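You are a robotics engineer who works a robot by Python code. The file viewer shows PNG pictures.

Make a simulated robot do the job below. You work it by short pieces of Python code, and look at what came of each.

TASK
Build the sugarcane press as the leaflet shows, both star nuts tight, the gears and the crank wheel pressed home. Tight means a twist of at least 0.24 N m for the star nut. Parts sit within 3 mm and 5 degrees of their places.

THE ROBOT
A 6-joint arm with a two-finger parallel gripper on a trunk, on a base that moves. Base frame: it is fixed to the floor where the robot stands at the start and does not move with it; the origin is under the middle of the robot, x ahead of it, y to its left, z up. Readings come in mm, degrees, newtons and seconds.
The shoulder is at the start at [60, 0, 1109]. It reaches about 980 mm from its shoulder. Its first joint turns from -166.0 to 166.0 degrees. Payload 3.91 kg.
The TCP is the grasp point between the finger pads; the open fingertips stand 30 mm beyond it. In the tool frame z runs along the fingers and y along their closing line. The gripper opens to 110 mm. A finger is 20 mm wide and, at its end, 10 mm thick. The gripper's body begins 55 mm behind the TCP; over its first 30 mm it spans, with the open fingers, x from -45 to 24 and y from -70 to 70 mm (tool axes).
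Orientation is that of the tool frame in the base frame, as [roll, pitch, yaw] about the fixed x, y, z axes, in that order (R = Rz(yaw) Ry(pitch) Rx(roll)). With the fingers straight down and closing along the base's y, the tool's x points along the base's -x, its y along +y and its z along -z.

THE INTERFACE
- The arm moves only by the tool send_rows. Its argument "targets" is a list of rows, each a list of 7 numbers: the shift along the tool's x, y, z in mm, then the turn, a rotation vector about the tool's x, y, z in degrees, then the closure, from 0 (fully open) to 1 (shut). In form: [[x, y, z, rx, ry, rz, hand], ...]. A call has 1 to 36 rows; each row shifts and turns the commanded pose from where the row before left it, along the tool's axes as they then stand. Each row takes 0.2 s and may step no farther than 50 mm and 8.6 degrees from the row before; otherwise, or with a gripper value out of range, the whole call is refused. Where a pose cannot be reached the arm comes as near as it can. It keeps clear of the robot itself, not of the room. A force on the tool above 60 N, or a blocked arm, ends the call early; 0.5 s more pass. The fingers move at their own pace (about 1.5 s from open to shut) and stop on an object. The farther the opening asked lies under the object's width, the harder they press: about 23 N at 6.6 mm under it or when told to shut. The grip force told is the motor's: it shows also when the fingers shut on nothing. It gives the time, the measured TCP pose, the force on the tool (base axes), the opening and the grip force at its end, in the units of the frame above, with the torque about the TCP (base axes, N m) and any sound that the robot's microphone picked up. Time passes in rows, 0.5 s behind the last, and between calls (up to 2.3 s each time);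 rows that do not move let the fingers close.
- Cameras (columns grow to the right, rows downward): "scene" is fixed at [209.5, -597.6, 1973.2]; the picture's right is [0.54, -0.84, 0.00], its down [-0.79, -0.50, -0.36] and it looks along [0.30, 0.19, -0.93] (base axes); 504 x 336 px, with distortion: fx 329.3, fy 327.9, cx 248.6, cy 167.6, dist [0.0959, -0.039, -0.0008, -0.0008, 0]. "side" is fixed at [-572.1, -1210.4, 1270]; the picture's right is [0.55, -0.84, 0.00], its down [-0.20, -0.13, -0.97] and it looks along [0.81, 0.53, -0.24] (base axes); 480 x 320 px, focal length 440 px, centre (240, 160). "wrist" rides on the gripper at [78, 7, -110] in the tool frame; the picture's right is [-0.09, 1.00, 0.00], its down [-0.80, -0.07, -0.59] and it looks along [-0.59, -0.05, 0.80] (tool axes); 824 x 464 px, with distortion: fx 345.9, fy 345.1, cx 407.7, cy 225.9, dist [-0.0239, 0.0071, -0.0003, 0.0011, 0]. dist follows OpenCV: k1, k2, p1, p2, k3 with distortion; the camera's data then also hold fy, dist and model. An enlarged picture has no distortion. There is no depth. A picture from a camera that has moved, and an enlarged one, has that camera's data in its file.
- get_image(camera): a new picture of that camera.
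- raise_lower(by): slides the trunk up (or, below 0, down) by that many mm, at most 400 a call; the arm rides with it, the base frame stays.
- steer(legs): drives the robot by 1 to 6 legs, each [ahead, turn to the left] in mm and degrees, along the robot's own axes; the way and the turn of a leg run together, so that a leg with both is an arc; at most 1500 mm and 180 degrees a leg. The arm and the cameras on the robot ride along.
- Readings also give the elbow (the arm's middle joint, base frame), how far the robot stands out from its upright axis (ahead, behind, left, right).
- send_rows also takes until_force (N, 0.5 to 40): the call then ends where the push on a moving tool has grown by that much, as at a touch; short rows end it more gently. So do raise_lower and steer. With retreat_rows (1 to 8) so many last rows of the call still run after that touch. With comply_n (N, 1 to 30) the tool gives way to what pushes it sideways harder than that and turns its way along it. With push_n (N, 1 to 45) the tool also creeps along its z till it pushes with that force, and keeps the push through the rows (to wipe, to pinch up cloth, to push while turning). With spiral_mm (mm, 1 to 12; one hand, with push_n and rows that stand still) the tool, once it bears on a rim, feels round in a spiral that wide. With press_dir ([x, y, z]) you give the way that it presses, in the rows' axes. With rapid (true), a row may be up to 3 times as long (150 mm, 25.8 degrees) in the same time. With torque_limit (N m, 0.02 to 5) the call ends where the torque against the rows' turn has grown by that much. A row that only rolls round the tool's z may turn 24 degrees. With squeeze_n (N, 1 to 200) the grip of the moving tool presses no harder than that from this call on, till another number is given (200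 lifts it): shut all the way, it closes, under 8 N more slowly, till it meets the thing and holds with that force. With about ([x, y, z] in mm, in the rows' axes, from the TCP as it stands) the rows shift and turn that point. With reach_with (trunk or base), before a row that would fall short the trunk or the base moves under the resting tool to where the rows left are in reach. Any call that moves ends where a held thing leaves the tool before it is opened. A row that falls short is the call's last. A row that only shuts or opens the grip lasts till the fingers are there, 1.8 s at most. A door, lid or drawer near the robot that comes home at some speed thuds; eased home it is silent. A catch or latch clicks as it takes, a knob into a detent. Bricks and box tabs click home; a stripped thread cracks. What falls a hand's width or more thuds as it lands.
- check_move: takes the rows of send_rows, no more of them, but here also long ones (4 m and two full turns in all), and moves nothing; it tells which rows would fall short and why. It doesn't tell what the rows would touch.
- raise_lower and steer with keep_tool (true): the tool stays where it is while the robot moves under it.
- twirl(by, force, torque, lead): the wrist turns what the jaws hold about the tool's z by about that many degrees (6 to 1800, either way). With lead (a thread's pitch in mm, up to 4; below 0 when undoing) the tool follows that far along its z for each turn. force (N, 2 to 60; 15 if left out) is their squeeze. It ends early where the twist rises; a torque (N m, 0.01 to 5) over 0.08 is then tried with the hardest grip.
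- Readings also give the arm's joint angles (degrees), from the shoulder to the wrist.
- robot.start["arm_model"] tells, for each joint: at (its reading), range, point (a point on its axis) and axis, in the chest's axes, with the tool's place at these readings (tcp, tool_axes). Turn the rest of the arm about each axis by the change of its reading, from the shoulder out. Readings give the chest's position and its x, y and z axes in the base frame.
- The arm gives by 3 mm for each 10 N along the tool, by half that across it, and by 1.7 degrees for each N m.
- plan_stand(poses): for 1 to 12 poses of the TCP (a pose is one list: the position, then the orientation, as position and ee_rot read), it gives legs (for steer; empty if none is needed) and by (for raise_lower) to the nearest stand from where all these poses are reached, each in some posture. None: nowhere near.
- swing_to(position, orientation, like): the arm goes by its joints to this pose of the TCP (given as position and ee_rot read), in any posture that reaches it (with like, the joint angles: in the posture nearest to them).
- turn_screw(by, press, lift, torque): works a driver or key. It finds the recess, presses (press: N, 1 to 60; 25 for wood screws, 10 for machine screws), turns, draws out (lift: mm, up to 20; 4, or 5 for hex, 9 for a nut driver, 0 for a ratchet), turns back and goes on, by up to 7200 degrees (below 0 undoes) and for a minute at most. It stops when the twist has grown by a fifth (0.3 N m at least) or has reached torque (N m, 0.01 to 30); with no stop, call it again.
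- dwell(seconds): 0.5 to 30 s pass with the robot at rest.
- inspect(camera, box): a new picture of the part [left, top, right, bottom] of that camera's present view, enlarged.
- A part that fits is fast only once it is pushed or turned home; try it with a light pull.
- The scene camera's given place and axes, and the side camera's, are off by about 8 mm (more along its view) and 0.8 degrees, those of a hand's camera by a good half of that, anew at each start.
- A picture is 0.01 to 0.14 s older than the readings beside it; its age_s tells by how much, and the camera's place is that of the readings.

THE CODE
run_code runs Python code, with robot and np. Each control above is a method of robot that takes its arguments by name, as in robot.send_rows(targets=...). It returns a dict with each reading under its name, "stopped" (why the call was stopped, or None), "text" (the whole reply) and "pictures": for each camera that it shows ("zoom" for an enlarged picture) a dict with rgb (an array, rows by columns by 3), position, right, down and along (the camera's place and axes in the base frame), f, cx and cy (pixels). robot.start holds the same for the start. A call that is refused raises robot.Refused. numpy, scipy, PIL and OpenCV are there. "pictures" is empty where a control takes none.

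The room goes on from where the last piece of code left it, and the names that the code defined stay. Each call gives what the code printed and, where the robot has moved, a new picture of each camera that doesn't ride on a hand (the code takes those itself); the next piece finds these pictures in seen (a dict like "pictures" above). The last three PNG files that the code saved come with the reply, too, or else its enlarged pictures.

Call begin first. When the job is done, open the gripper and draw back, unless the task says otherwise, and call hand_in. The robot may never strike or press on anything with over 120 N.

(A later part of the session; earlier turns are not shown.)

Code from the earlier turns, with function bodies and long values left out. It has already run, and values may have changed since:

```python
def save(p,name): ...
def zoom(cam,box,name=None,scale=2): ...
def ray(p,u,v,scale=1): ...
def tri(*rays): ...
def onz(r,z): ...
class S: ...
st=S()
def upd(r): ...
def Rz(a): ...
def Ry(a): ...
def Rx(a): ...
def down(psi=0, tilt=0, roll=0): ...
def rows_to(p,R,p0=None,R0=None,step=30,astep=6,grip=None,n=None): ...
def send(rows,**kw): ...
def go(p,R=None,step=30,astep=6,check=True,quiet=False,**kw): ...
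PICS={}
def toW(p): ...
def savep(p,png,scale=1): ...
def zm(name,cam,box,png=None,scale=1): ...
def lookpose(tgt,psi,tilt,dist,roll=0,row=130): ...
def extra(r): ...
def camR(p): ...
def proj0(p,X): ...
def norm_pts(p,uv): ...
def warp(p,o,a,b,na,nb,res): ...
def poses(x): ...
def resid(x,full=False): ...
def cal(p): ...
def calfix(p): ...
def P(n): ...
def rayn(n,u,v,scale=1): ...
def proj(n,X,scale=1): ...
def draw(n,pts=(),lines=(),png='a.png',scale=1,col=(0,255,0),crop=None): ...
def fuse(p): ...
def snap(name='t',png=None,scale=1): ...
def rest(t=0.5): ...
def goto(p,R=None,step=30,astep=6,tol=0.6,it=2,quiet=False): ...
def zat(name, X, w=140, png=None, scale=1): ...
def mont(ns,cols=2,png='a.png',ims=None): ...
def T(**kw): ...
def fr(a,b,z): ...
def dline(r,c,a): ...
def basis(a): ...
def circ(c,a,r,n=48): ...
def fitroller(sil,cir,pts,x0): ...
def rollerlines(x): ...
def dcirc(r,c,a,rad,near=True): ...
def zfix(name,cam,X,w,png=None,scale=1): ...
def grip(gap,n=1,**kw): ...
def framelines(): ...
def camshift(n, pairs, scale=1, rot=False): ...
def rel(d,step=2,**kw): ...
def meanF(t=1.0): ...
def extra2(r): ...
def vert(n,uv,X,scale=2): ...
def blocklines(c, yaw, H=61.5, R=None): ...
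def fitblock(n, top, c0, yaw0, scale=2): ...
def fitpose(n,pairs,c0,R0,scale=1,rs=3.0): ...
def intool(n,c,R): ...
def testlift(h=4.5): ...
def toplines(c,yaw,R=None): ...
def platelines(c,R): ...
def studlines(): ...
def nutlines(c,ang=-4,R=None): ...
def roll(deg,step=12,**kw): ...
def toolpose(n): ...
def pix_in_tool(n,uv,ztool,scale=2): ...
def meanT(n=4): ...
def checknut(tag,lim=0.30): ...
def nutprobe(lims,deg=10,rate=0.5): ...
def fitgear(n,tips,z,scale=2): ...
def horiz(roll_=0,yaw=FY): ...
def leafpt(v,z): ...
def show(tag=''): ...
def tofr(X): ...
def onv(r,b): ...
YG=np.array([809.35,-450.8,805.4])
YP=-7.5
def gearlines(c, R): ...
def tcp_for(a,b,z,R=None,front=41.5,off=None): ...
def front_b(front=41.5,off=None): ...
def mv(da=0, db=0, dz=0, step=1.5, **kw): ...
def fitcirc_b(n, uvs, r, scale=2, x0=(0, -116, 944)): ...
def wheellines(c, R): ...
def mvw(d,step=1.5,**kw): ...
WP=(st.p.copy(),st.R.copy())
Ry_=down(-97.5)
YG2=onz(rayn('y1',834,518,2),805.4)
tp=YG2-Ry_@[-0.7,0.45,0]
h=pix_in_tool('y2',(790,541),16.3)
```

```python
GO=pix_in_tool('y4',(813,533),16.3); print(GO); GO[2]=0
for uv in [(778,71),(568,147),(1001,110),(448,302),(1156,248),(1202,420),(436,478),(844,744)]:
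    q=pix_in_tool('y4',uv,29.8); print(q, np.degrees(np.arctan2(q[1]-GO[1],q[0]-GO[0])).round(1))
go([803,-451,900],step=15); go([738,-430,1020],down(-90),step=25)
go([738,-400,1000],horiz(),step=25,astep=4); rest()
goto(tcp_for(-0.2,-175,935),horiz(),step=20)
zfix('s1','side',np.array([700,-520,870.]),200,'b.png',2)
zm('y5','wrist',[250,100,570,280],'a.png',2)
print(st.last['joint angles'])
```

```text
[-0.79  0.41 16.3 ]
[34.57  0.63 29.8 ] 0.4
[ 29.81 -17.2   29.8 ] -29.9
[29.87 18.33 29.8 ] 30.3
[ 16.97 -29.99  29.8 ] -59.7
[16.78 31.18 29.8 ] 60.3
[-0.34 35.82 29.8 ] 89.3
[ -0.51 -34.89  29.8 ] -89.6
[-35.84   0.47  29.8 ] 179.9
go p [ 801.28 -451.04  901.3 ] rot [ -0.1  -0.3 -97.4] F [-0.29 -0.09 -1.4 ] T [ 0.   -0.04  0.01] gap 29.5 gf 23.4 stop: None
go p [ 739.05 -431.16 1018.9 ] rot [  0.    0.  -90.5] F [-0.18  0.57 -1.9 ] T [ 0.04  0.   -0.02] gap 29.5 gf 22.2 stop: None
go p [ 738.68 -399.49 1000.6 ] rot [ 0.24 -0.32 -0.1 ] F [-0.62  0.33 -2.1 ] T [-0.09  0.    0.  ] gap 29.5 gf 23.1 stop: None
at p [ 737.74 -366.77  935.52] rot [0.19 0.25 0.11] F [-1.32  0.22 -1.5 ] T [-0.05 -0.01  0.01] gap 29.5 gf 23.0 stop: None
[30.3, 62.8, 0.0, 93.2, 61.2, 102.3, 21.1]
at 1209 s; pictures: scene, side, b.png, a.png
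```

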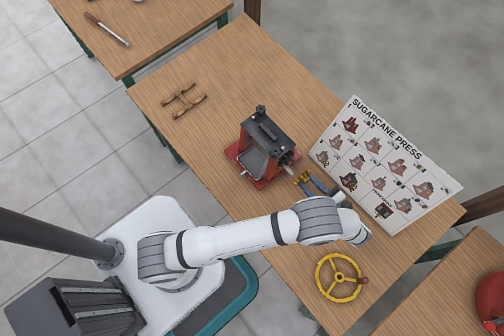

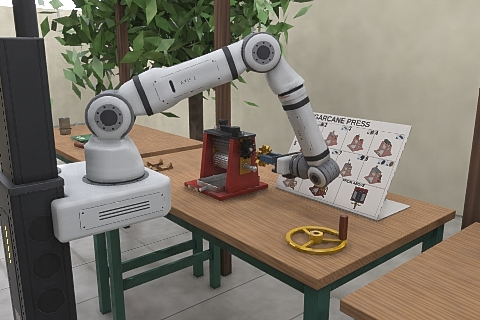

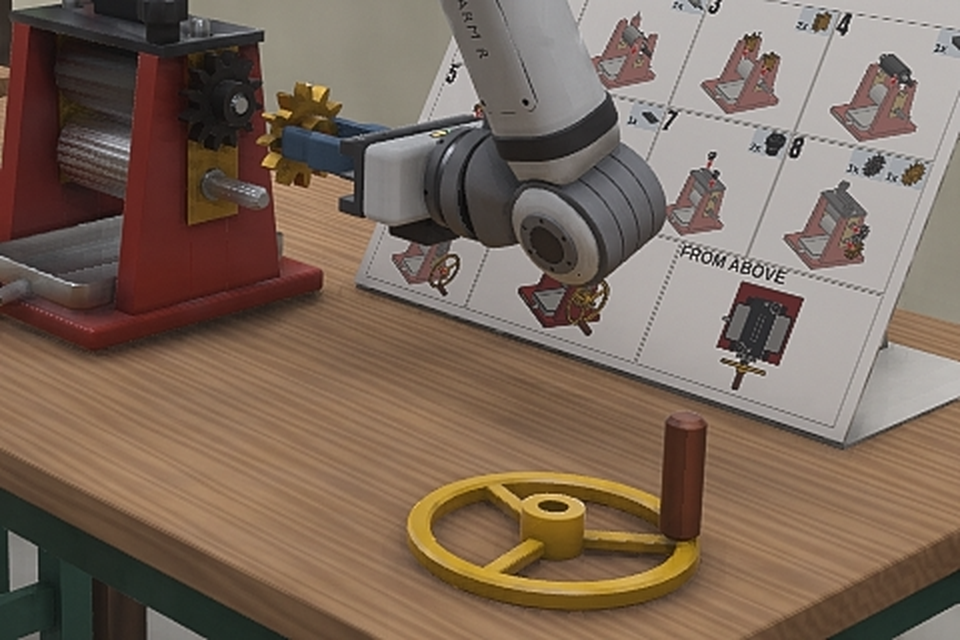

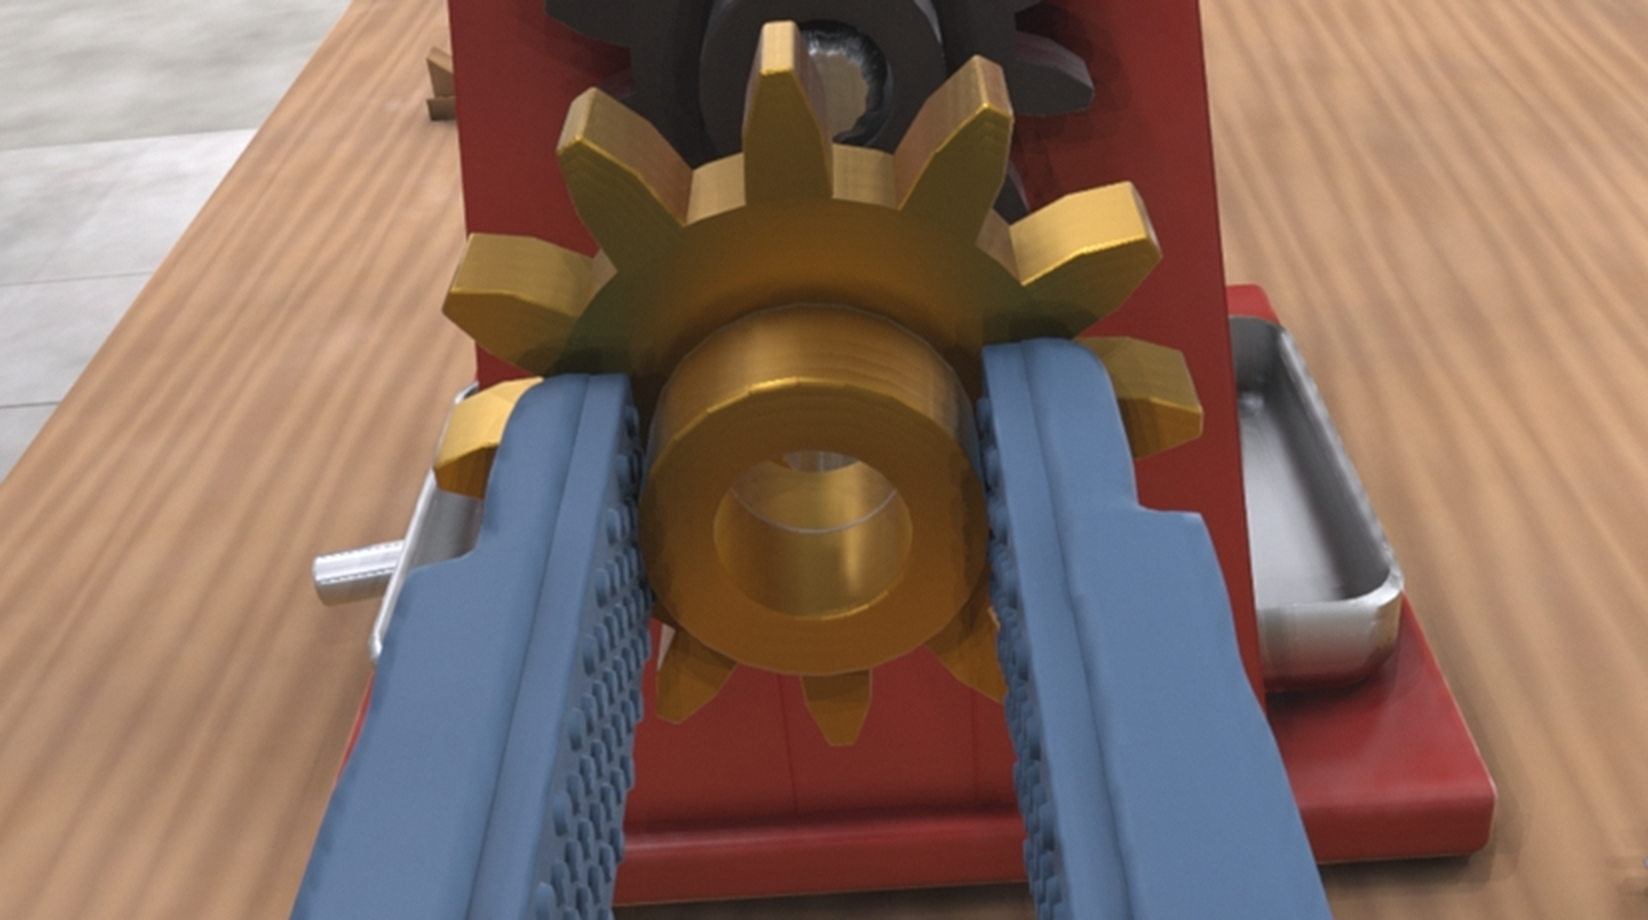

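```python
goto(tcp_for(-0.2,-168,882.2,front=41.3),horiz(),step=12)
goto(tcp_for(-0.2,-151,882.2,front=41.3),horiz(),step=6)
meanF(0.5); print('front',front_b(41.3))
for k in range(4):
    r=mv(0,5,0,step=1.2,until_force=4); meanF(0.5); print('front',front_b(41.3))
    if r['stopped']: break
zm('y6','wrist',[250,40,570,220],'a.png',2)
zfix('s1','side',fr(0,-140,900),110,'b.png',2)
```

```text
at p [ 738.78 -360.61  883.68] rot [ 0.28 -0.09 -0.38] F [ 0.58  0.49 -2.2 ] T [-0.05  0.    0.  ] gap 29.5 gf 23.2 stop: None
at p [ 738.74 -343.4   883.73] rot [ 0.12 -0.09  0.19] F [ 0.21  0.69 -2.2 ] T [-0.06 -0.03  0.  ] gap 29.5 gf 23.4 stop: None
  p [ 738.71 -343.43  883.69] Fmean [-0.3   0.29 -1.91] T [-0.12  0.02  0.05] gap 29.5
front [   0.42 -151.43  882.97]
  endF [-0.72  0.3  -2.1 ] []
  p [ 738.2  -338.54  883.92] Fmean [-0.   -0.29 -1.92] T [-0.06  0.    0.01] gap 29.5
front [  -0.05 -146.54  883.19]
  endF [ 0.52 -0.68 -2.2 ] []
  p [ 738.24 -333.45  883.45] Fmean [ 0.64 -0.11 -1.95] T [-0.06  0.    0.  ] gap 29.5
front [   0.09 -141.45  882.71]
  endF [ 0.29  0.4  -1.9 ] []
  p [ 739.21 -327.83  883.01] Fmean [ 0.27 -0.   -2.33] T [-0.11 -0.   -0.01] gap 29.5
front [   1.08 -135.84  882.25]
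  endF [ 0.71 -0.62 -2.3 ] []
  p [ 737.66 -323.75  882.44] Fmean [-0.19  0.   -1.89] T [-0.06  0.02 -0.02] gap 29.5
front [  -0.47 -131.75  881.73]
at 1225 s; pictures: scene, side, a.png, b.png
```

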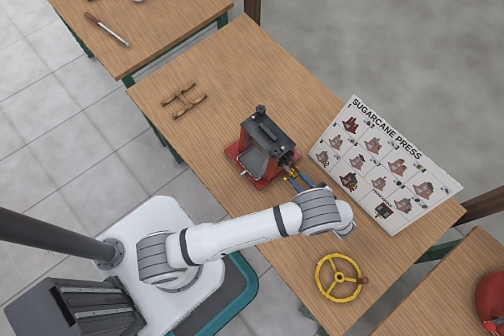

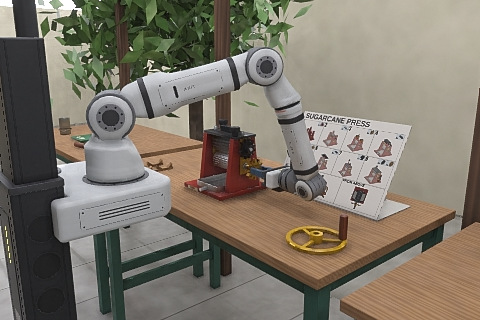

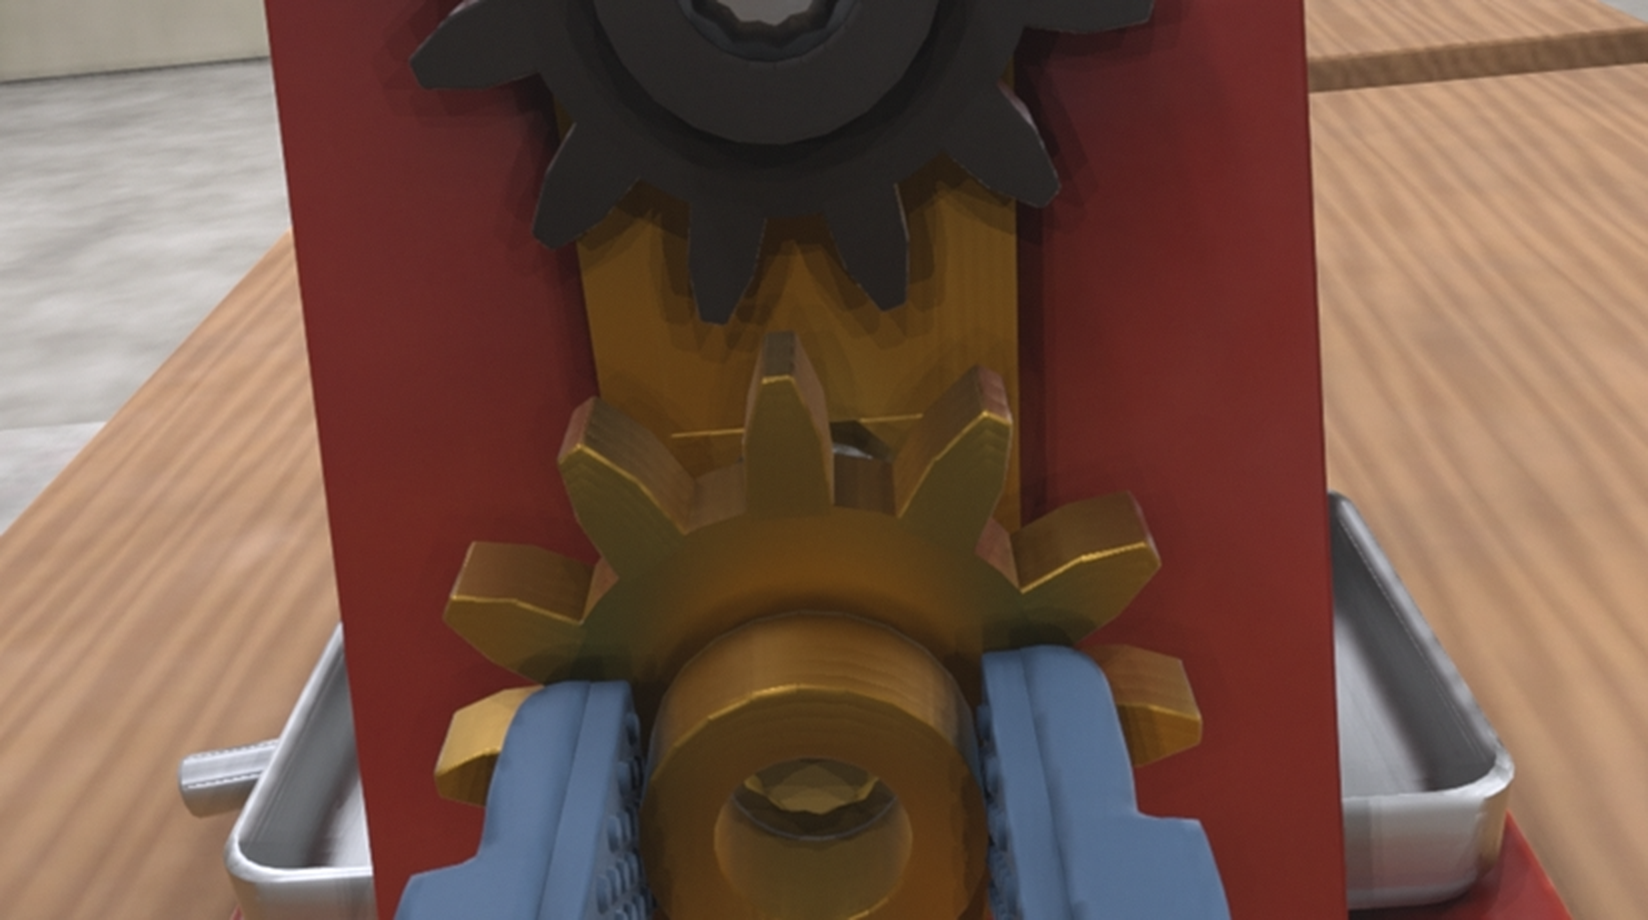

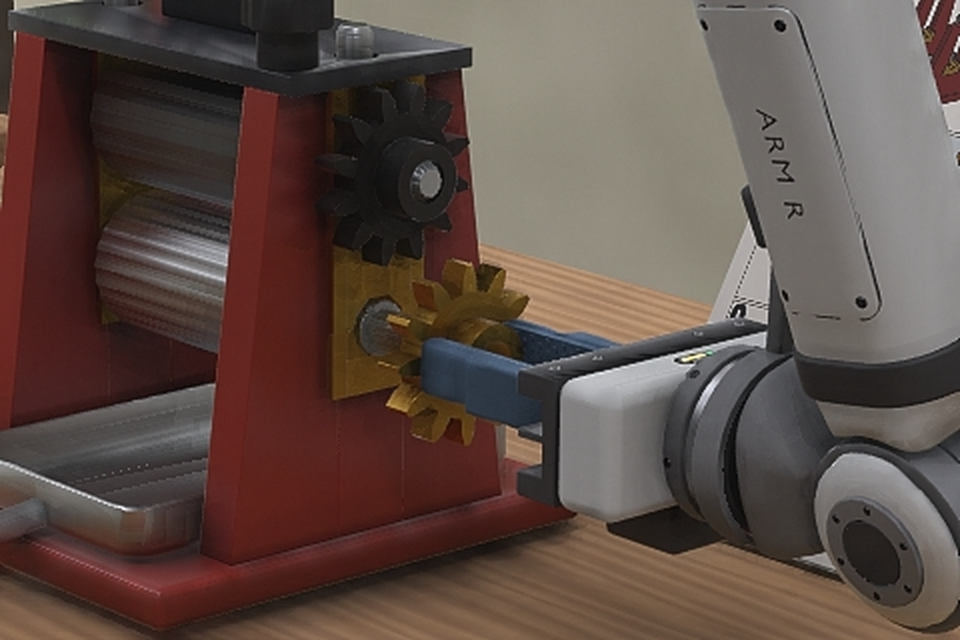

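```python
for k in range(4):
    r=mv(0,6.5,0,step=1.3,until_force=4); meanF(0.5); print('front',front_b(41.3))
    if r['stopped']: break
zm('y6','wrist',[250,40,570,220],'a.png',2)
```

```text
endF [-0.48 -1.51 -2.5 ] []
  p [ 736.94 -316.57  883.33] Fmean [ 0.06  0.24 -2.46] T [-0.1  -0.01 -0.01] gap 29.5
front [  -1.14 -124.56  882.61]
  endF [ 0.31 -1.37 -2.4 ] []
  p [ 738.57 -309.96  882.61] Fmean [-0.02 -0.07 -2.08] T [-0.07 -0.02 -0.01] gap 29.5
front [   0.55 -117.96  881.9 ]
  endF [-0.05 -0.54 -2.8 ] []
  p [ 737.75 -304.35  882.88] Fmean [ 0.28 -0.1  -2.92] T [-0.11 -0.04  0.03] gap 29.5
front [  -0.28 -112.35  882.11]
  endF [-0.13 -0.25 -3.  ] []
  p [ 737.82 -297.73  883.53] Fmean [ 0.11 -0.19 -2.74] T [-0.08  0.03  0.01] gap 29.5
front [  -0.15 -105.73  882.8 ]
at 1233 s; pictures: scene, side, a.png
```

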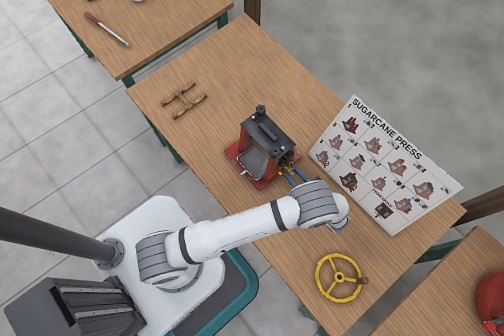

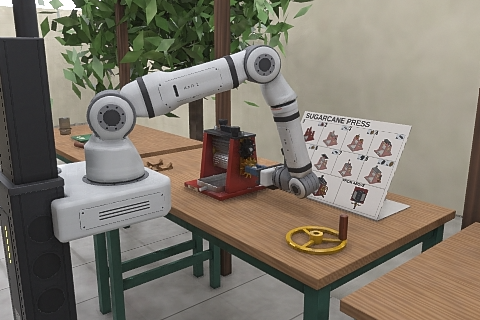

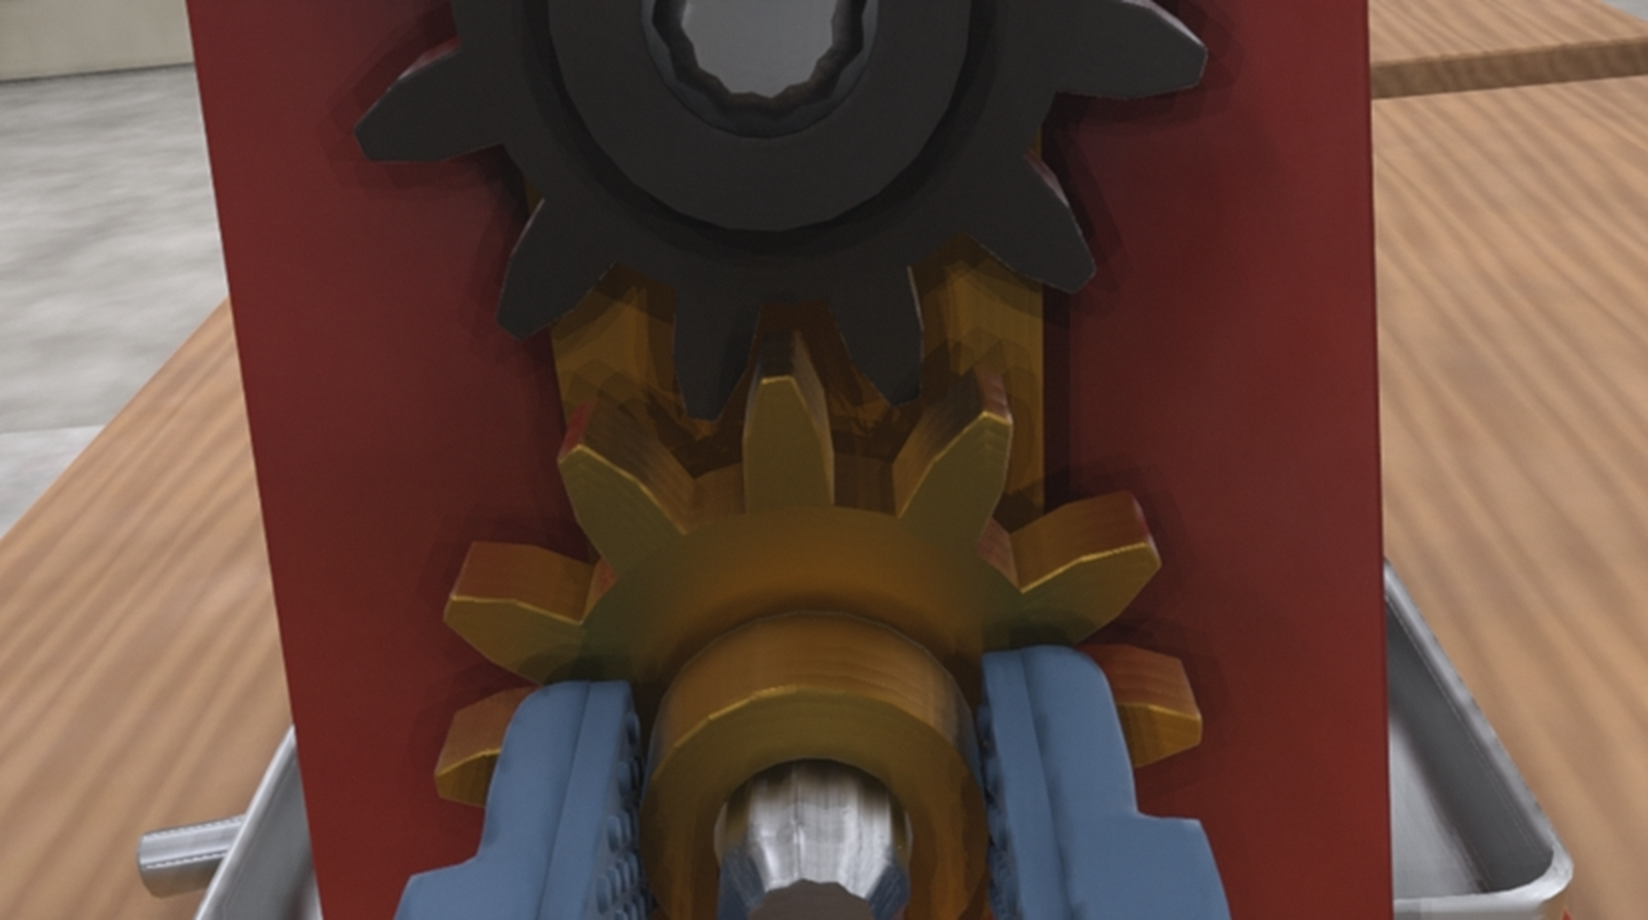

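```python
mv(0.2,0,-0.3)
for k in range(2):
    r=mv(0,5,0,step=1.0,until_force=4); meanF(0.5); print('front',front_b(41.3))
    if r['stopped']: break
zm('y7','wrist',[250,70,570,250],'a.png',2)
if not r['stopped']:
    r=mv(0,10,0,step=0.7,until_force=7); meanF(0.5); print('front',front_b(41.3))
    zm('y8','wrist',[250,70,570,250],'b.png',2)
```

```text
endF [-0.24 -0.6  -2.6 ] []
  endF [-1.56  0.99 -3.4 ] []
  p [ 738.5  -291.51  882.87] Fmean [-0.57  0.3  -2.32] T [-0.05 -0.01  0.03] gap 29.5
front [  0.53 -99.51 882.09]
  endF [ 0.07  0.44 -2.2 ] []
  p [ 737.76 -286.6   882.79] Fmean [-0.02 -0.08 -2.25] T [-0.04  0.01  0.02] gap 29.5
front [ -0.11 -94.6  882.07]
   >> heard: snap | stopped in row 11: the force on the tool changed by as much as was asked; the commanded pose now lies on the row's line, as far along as the tool got
  STOP stopped in row 11: the force on the tool changed by as much 
  endF [ 1.9  -1.09 -3.5 ] ['heard: snap']
  p [ 738.78 -283.31  883.36] Fmean [ 1.37 -1.8  -3.06] T [-0.06 -0.01 -0.04] gap 29.5
front [  0.87 -91.32 882.67]
at 1240 s; pictures: scene, side, a.png, b.png
```

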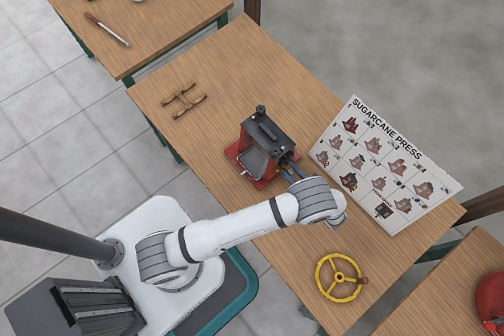

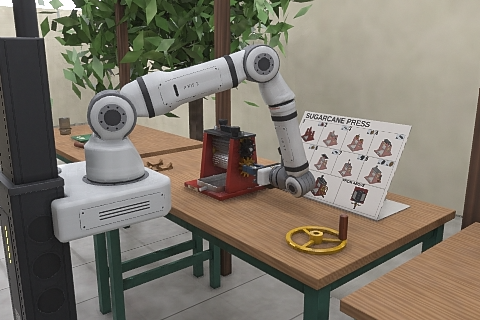

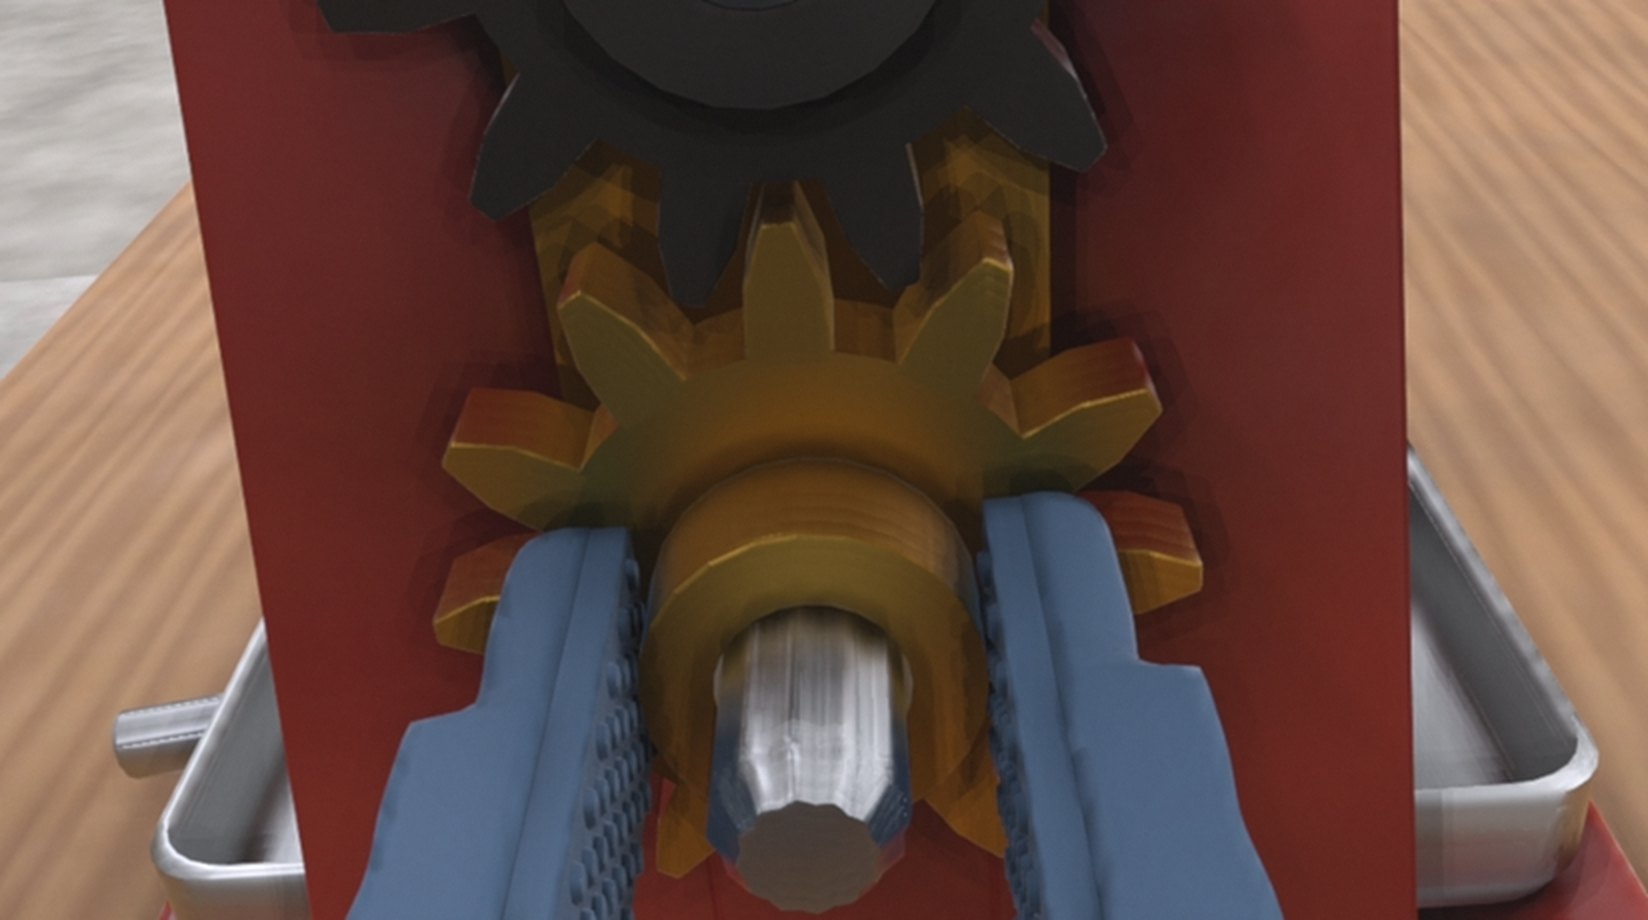

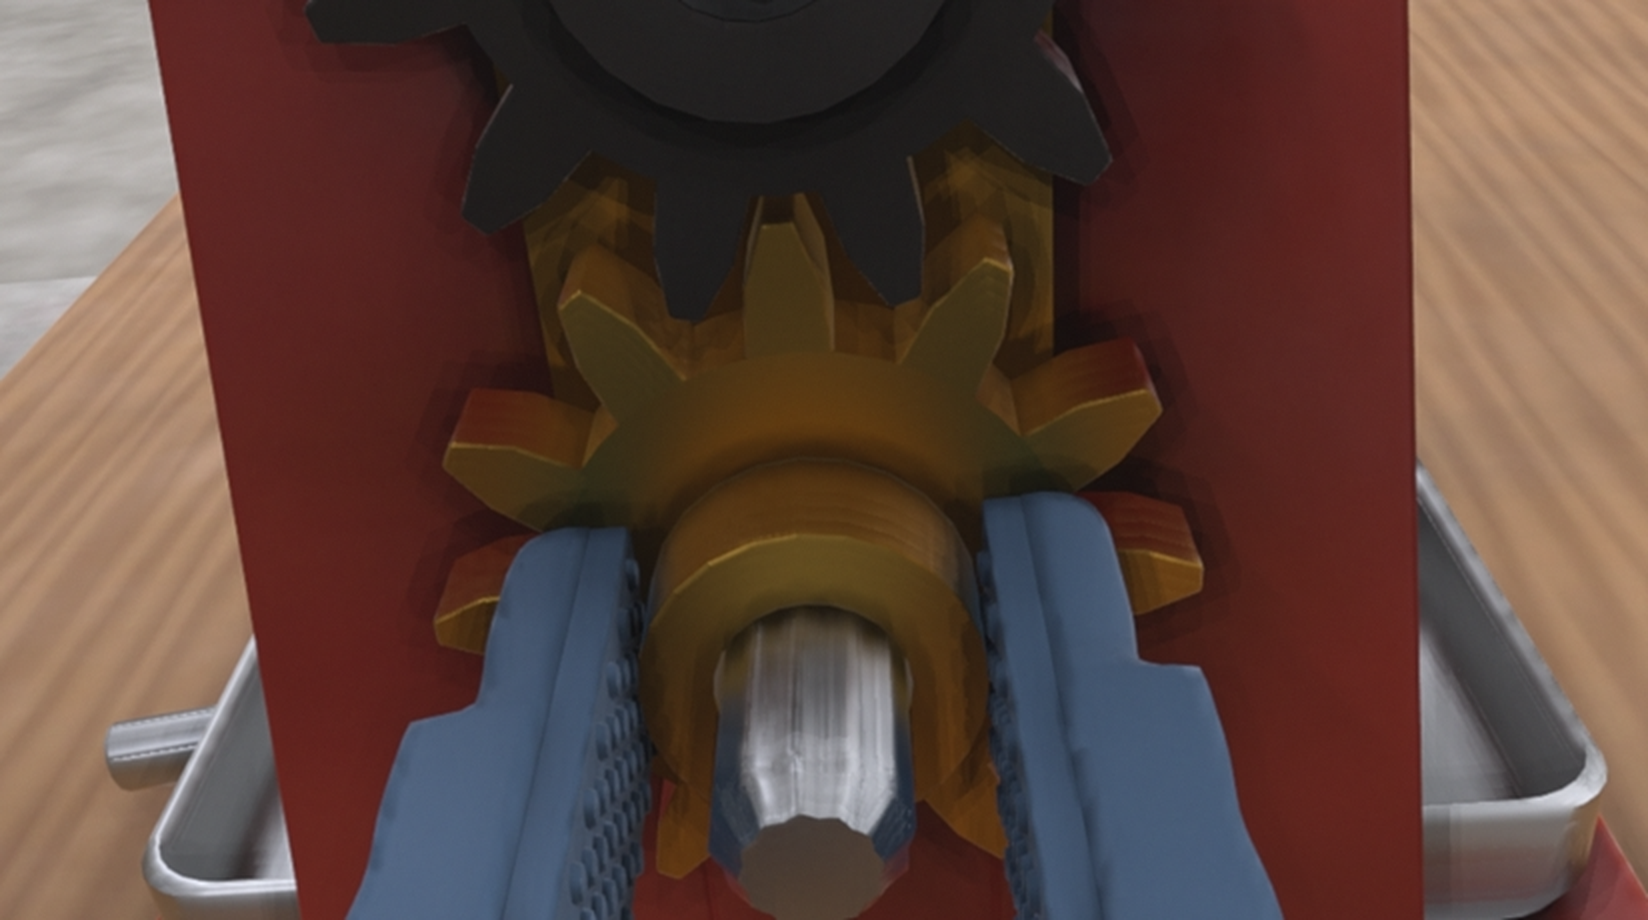

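```python
r=mv(0,2.5,0,step=0.7); meanF(0.5); print('front',front_b(41.3))
r=mv(0,-3.5,0,step=0.7); meanF(0.5); print('front',front_b(41.3))
r=mv(0,-1.6,0,step=0.6); meanF(0.5); print('front',front_b(41.3))
r=mv(0,-1.6,0,step=0.6); meanF(0.5); print('front',front_b(41.3))
zm('y9','wrist',[250,70,570,250],'a.png',2)
r=mv(0,3.0,0,step=0.6); meanF(0.5); print('front',front_b(41.3))
grip(46)
mv(0,-55,0,step=8); grip(70); rest(); show()
zat('y10',fr(0,-110,905),340,'b.png',2)
```

```text
endF [ 0.5  -7.79 -4.6 ] []
  p [ 738.78 -283.29  883.37] Fmean [-0.47 -6.18 -3.63] T [-0.09  0.01  0.04] gap 29.5
front [  0.84 -91.29 882.68]
  endF [1.93 1.22 0.1 ] []
  p [ 738.8  -283.27  883.42] Fmean [1.88 1.68 0.6 ] T [-0.05 -0.01 -0.01] gap 29.5
front [  0.89 -91.27 882.76]
  endF [2.82 5.15 1.5 ] []
  p [ 738.81 -283.22  883.4 ] Fmean [1.89 4.89 1.09] T [-0.06 -0.03 -0.06] gap 29.5
front [  0.91 -91.22 882.78]
  endF [ 0.67  3.97 -3.1 ] []
  p [ 738.93 -285.1   881.92] Fmean [ 0.25  3.99 -2.84] T [ 0.02  0.02 -0.06] gap 29.5
front [  1.12 -93.1  881.23]
  endF [ 0.44 -1.43 -3.8 ] []
  p [ 739.04 -285.11  881.9 ] Fmean [ 1.3  -1.44 -3.47] T [-0.04 -0.   -0.03] gap 29.5
front [  1.27 -93.11 881.2 ]
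   >> mean force: [0.06, -1.22, -1.61]
grip p [ 737.65 -284.98  884.4 ] rot [ 0.18 -0.09  0.1 ] F [-1.18 -0.26  0.6 ] T [ 0.02  0.03 -0.03] gap 45.5 gf 0.1 stop: None
  endF [ 0.37 -0.2   0.3 ] []
   >> mean force: [-0.51, 0.3, 0.14]
grip p [ 738.09 -338.39  882.9 ] rot [ 0.18 -0.08  0.  ] F [0.38 0.12 0.4 ] T [-0.02 -0.01  0.  ] gap 69.9 gf 0.1 stop: None
 p [ 737.76 -339.65  882.57] rot [ 0.16 -0.07  0.1 ] F [ 0.33 -0.74  0.1 ] T [ 0.04 -0.02  0.01] gap 69.9 gf 0.0 stop: None
at 1251 s; pictures: scene, side, a.png, b.png
```

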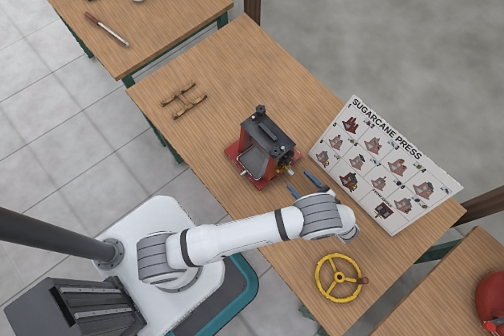

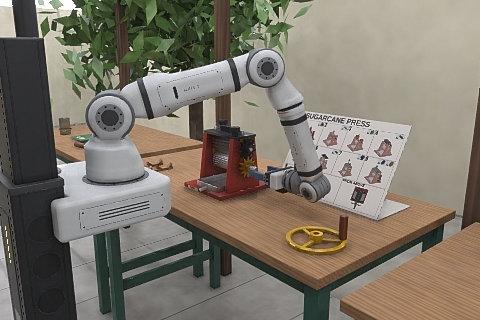

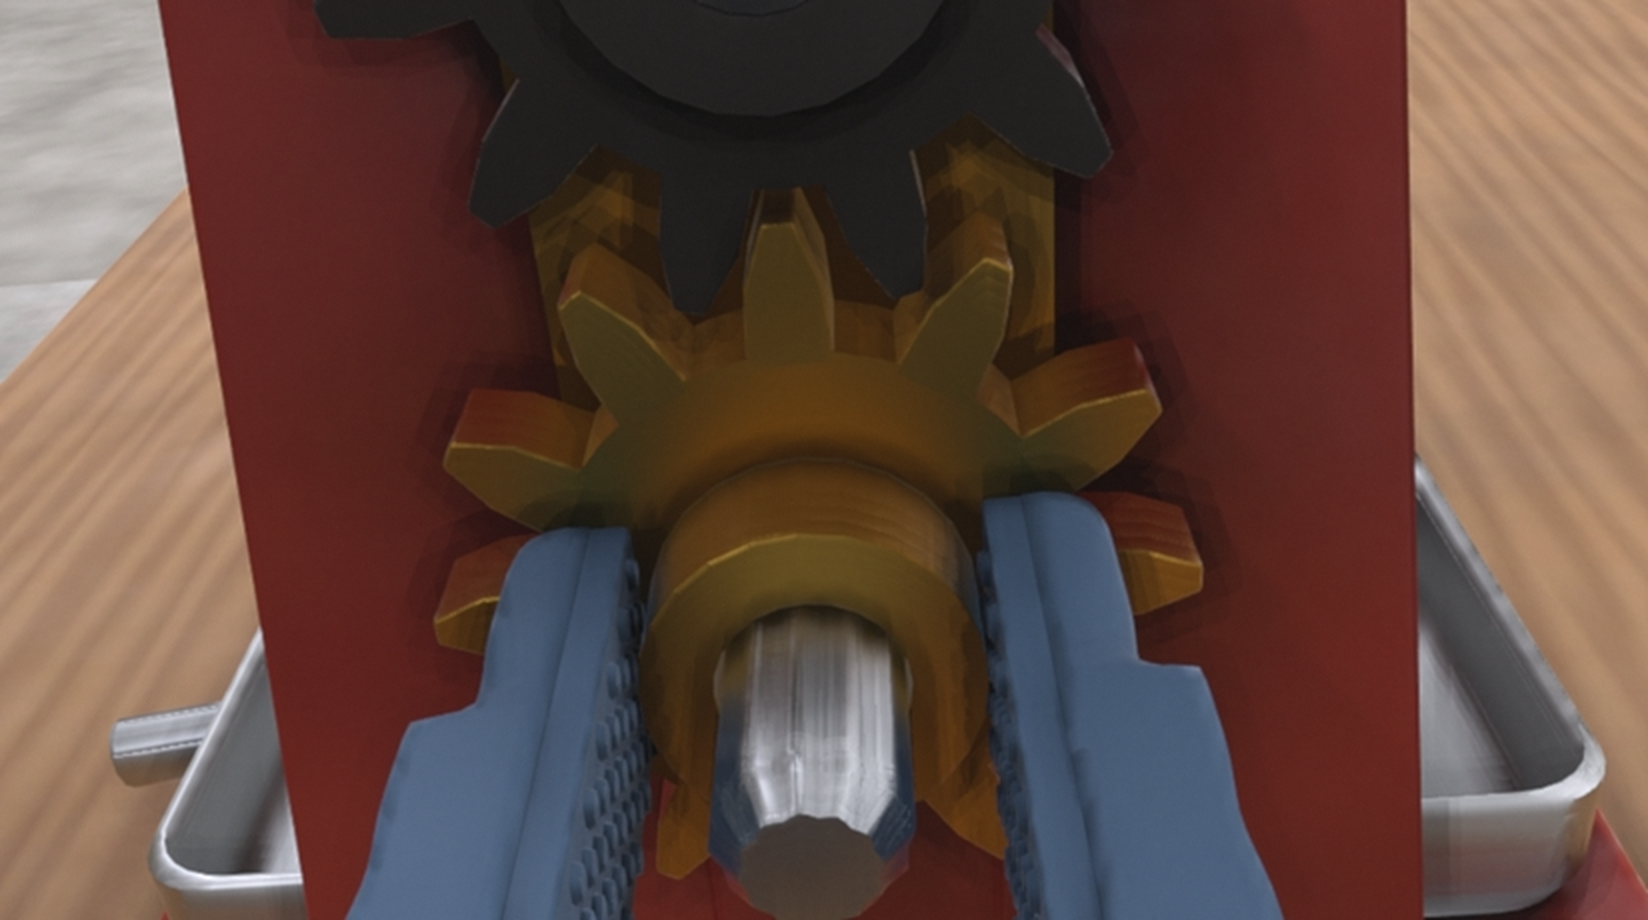

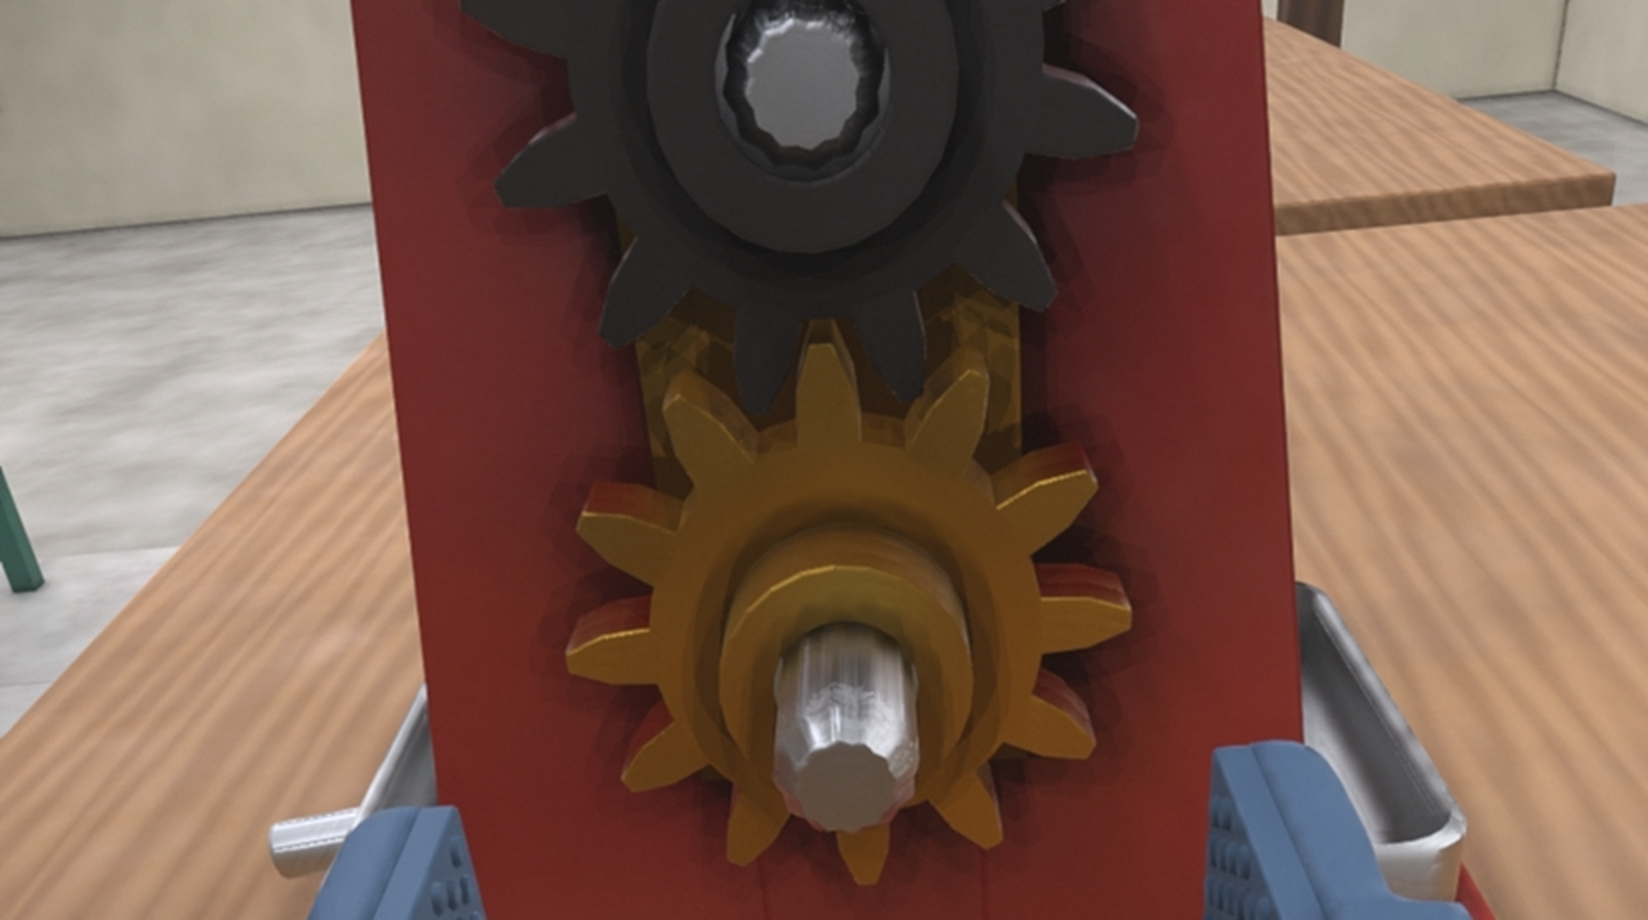

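```python
print('lower tip',tofr(onv(rayn('y10',846,788,2),-145)),'hub',tofr(onv(rayn('y10',846,678,2),-118.1)))
for zt in [17,18,19,20]:
    c=pix_in_tool('w7',(811,519),zt); l=pix_in_tool('w7',(613,535),zt); r_=pix_in_tool('w7',(1009,503),zt)
    pt,Rt=toolpose('w7'); o,d=rayn('w7',805,219,2); o=Rt.T@(o-pt); d=Rt.T@d
    R_=np.linalg.norm(l-r_)/2; q=o+d*((c[0]+R_-o[0])/d[0])
    print(zt,c,'dia',2*R_,'bottom z',q[2].round(1))
go([738,-365,930],horiz(),step=20)
go([738,-400,1000],horiz(),step=25)
go([738,-430,1020],down(-90),step=25,astep=5)
grip(50)
go([660,-600,1000],down(-60),step=30,astep=7)
goto([WP[0][0],WP[0][1],905],down(-50.2),step=25,astep=7)
WH3=np.array([*(WP[0]+WP[1]@[-0.7,0.45,0])[:2],801.])
snap('w1'); draw('w1',lines=wheellines(WH3,Rz(-50)),scale=2,png='a.png')
```

```text
lower tip [   0.34 -145.    882.49] hub [   0.29 -118.1   882.89]
17 [ 0.2   0.32 17.  ] dia 34.17904911763325 bottom z 40.8
18 [-0.44  0.26 18.  ] dia 34.44834736658451 bottom z 42.0
19 [-1.08  0.19 19.  ] dia 34.717645615535794 bottom z 43.1
20 [-1.71  0.13 20.  ] dia 34.98694386448706 bottom z 44.3
go p [ 739.56 -364.08  931.6 ] rot [ 0.05 -0.09 -0.2 ] F [-0.35  0.1   0.7 ] T [0.03 0.01 0.01] gap 69.9 gf 0.0 stop: None
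go p [ 736.3  -400.95  999.4 ] rot [ 0.03 -0.1   0.  ] F [ 0.13 -1.11 -0.3 ] T [-0.01 -0.    0.03] gap 69.9 gf 0.0 stop: None
go p [ 738.89 -428.91 1019.8 ] rot [ -0.3  -0.1 -90.1] F [ 0.87 -0.46  0.5 ] T [ 0.   -0.01  0.03] gap 69.9 gf 0.0 stop: None
   >> mean force: [0.23, 0.04, 0.22]
grip p [ 738.9 -428.6 1019.6] rot [ -0.3  -0.1 -90.1] F [ 0.29  0.4  -0.3 ] T [-0.02  0.    0.02] gap 49.8 gf 0.1 stop: None
go p [ 658.63 -600.79 1001.4 ] rot [  0.1  -0.3 -60. ] F [-0.22  0.04  0.2 ] T [-0.02  0.01  0.  ] gap 49.8 gf 0.1 stop: None
at p [ 636.13 -642.1   905.01] rot [ -0.16  -0.21 -50.06] F [ 0.32 -0.01  0.2 ] T [ 0.01 -0.01  0.01] gap 49.8 gf 0.0 stop: None
at 1265 s; pictures: scene, side, a.png
```

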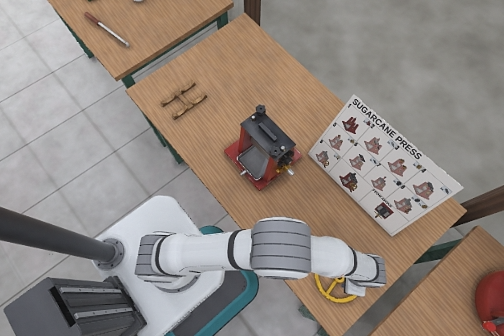

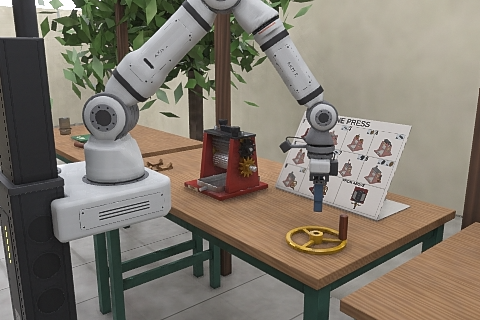

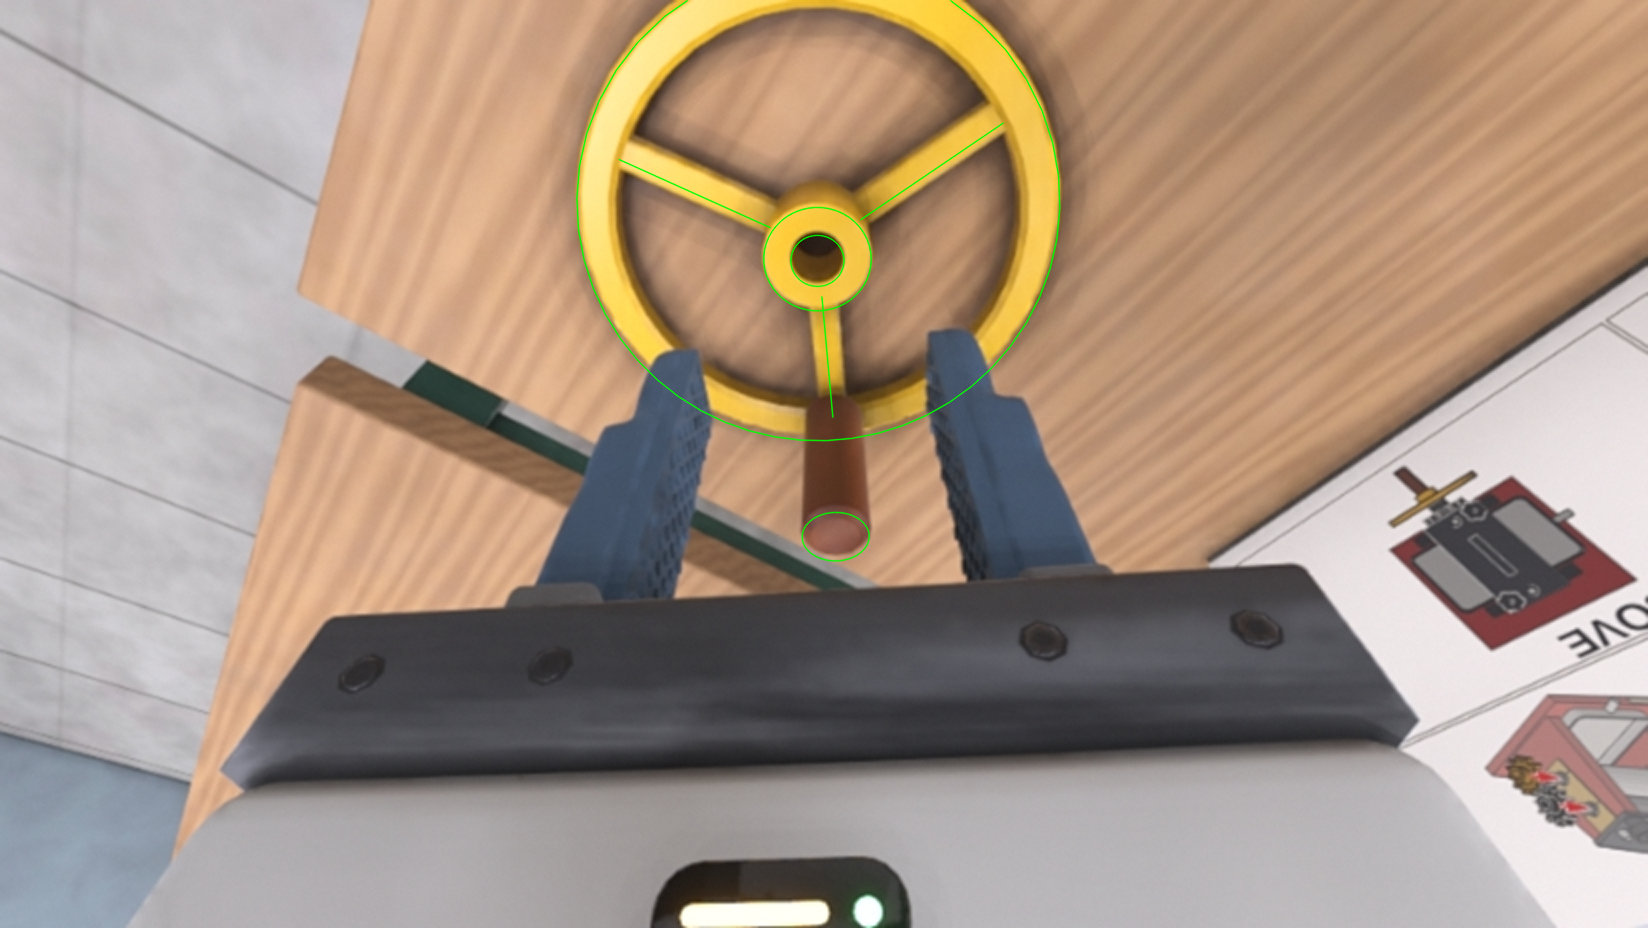

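```python
Rw=down(-50.0)
WH4=onz(rayn('w1',817,257,2),802); print(WH4,WH3)
tp=(WH4+WH3)/2-Rw@[-0.5,0.35,0]
goto([tp[0],tp[1],836],Rw,step=15)
goto([tp[0],tp[1],823],Rw,step=3)
zm('w9','wrist',[250,100,570,280],'a.png',2)
im=np.asarray(PICS['w9']['rgb']); print(im.shape)
```

```text
[ 636.41 -641.97  802.  ] [ 637.37 -643.38  801.  ]
at p [ 636.56 -642.73  836.54] rot [ -0.18   0.29 -49.99] F [-0.3  -0.72 -0.5 ] T [0.02 0.02 0.01] gap 49.8 gf 0.1 stop: None
at p [ 637.27 -643.09  823.38] rot [ -0.03   0.15 -49.87] F [-0.2  -0.37  0.1 ] T [-0.01 -0.02  0.04] gap 49.8 gf 0.1 stop: None
(460, 824, 3)
at 1273 s; pictures: scene, side, a.png
```

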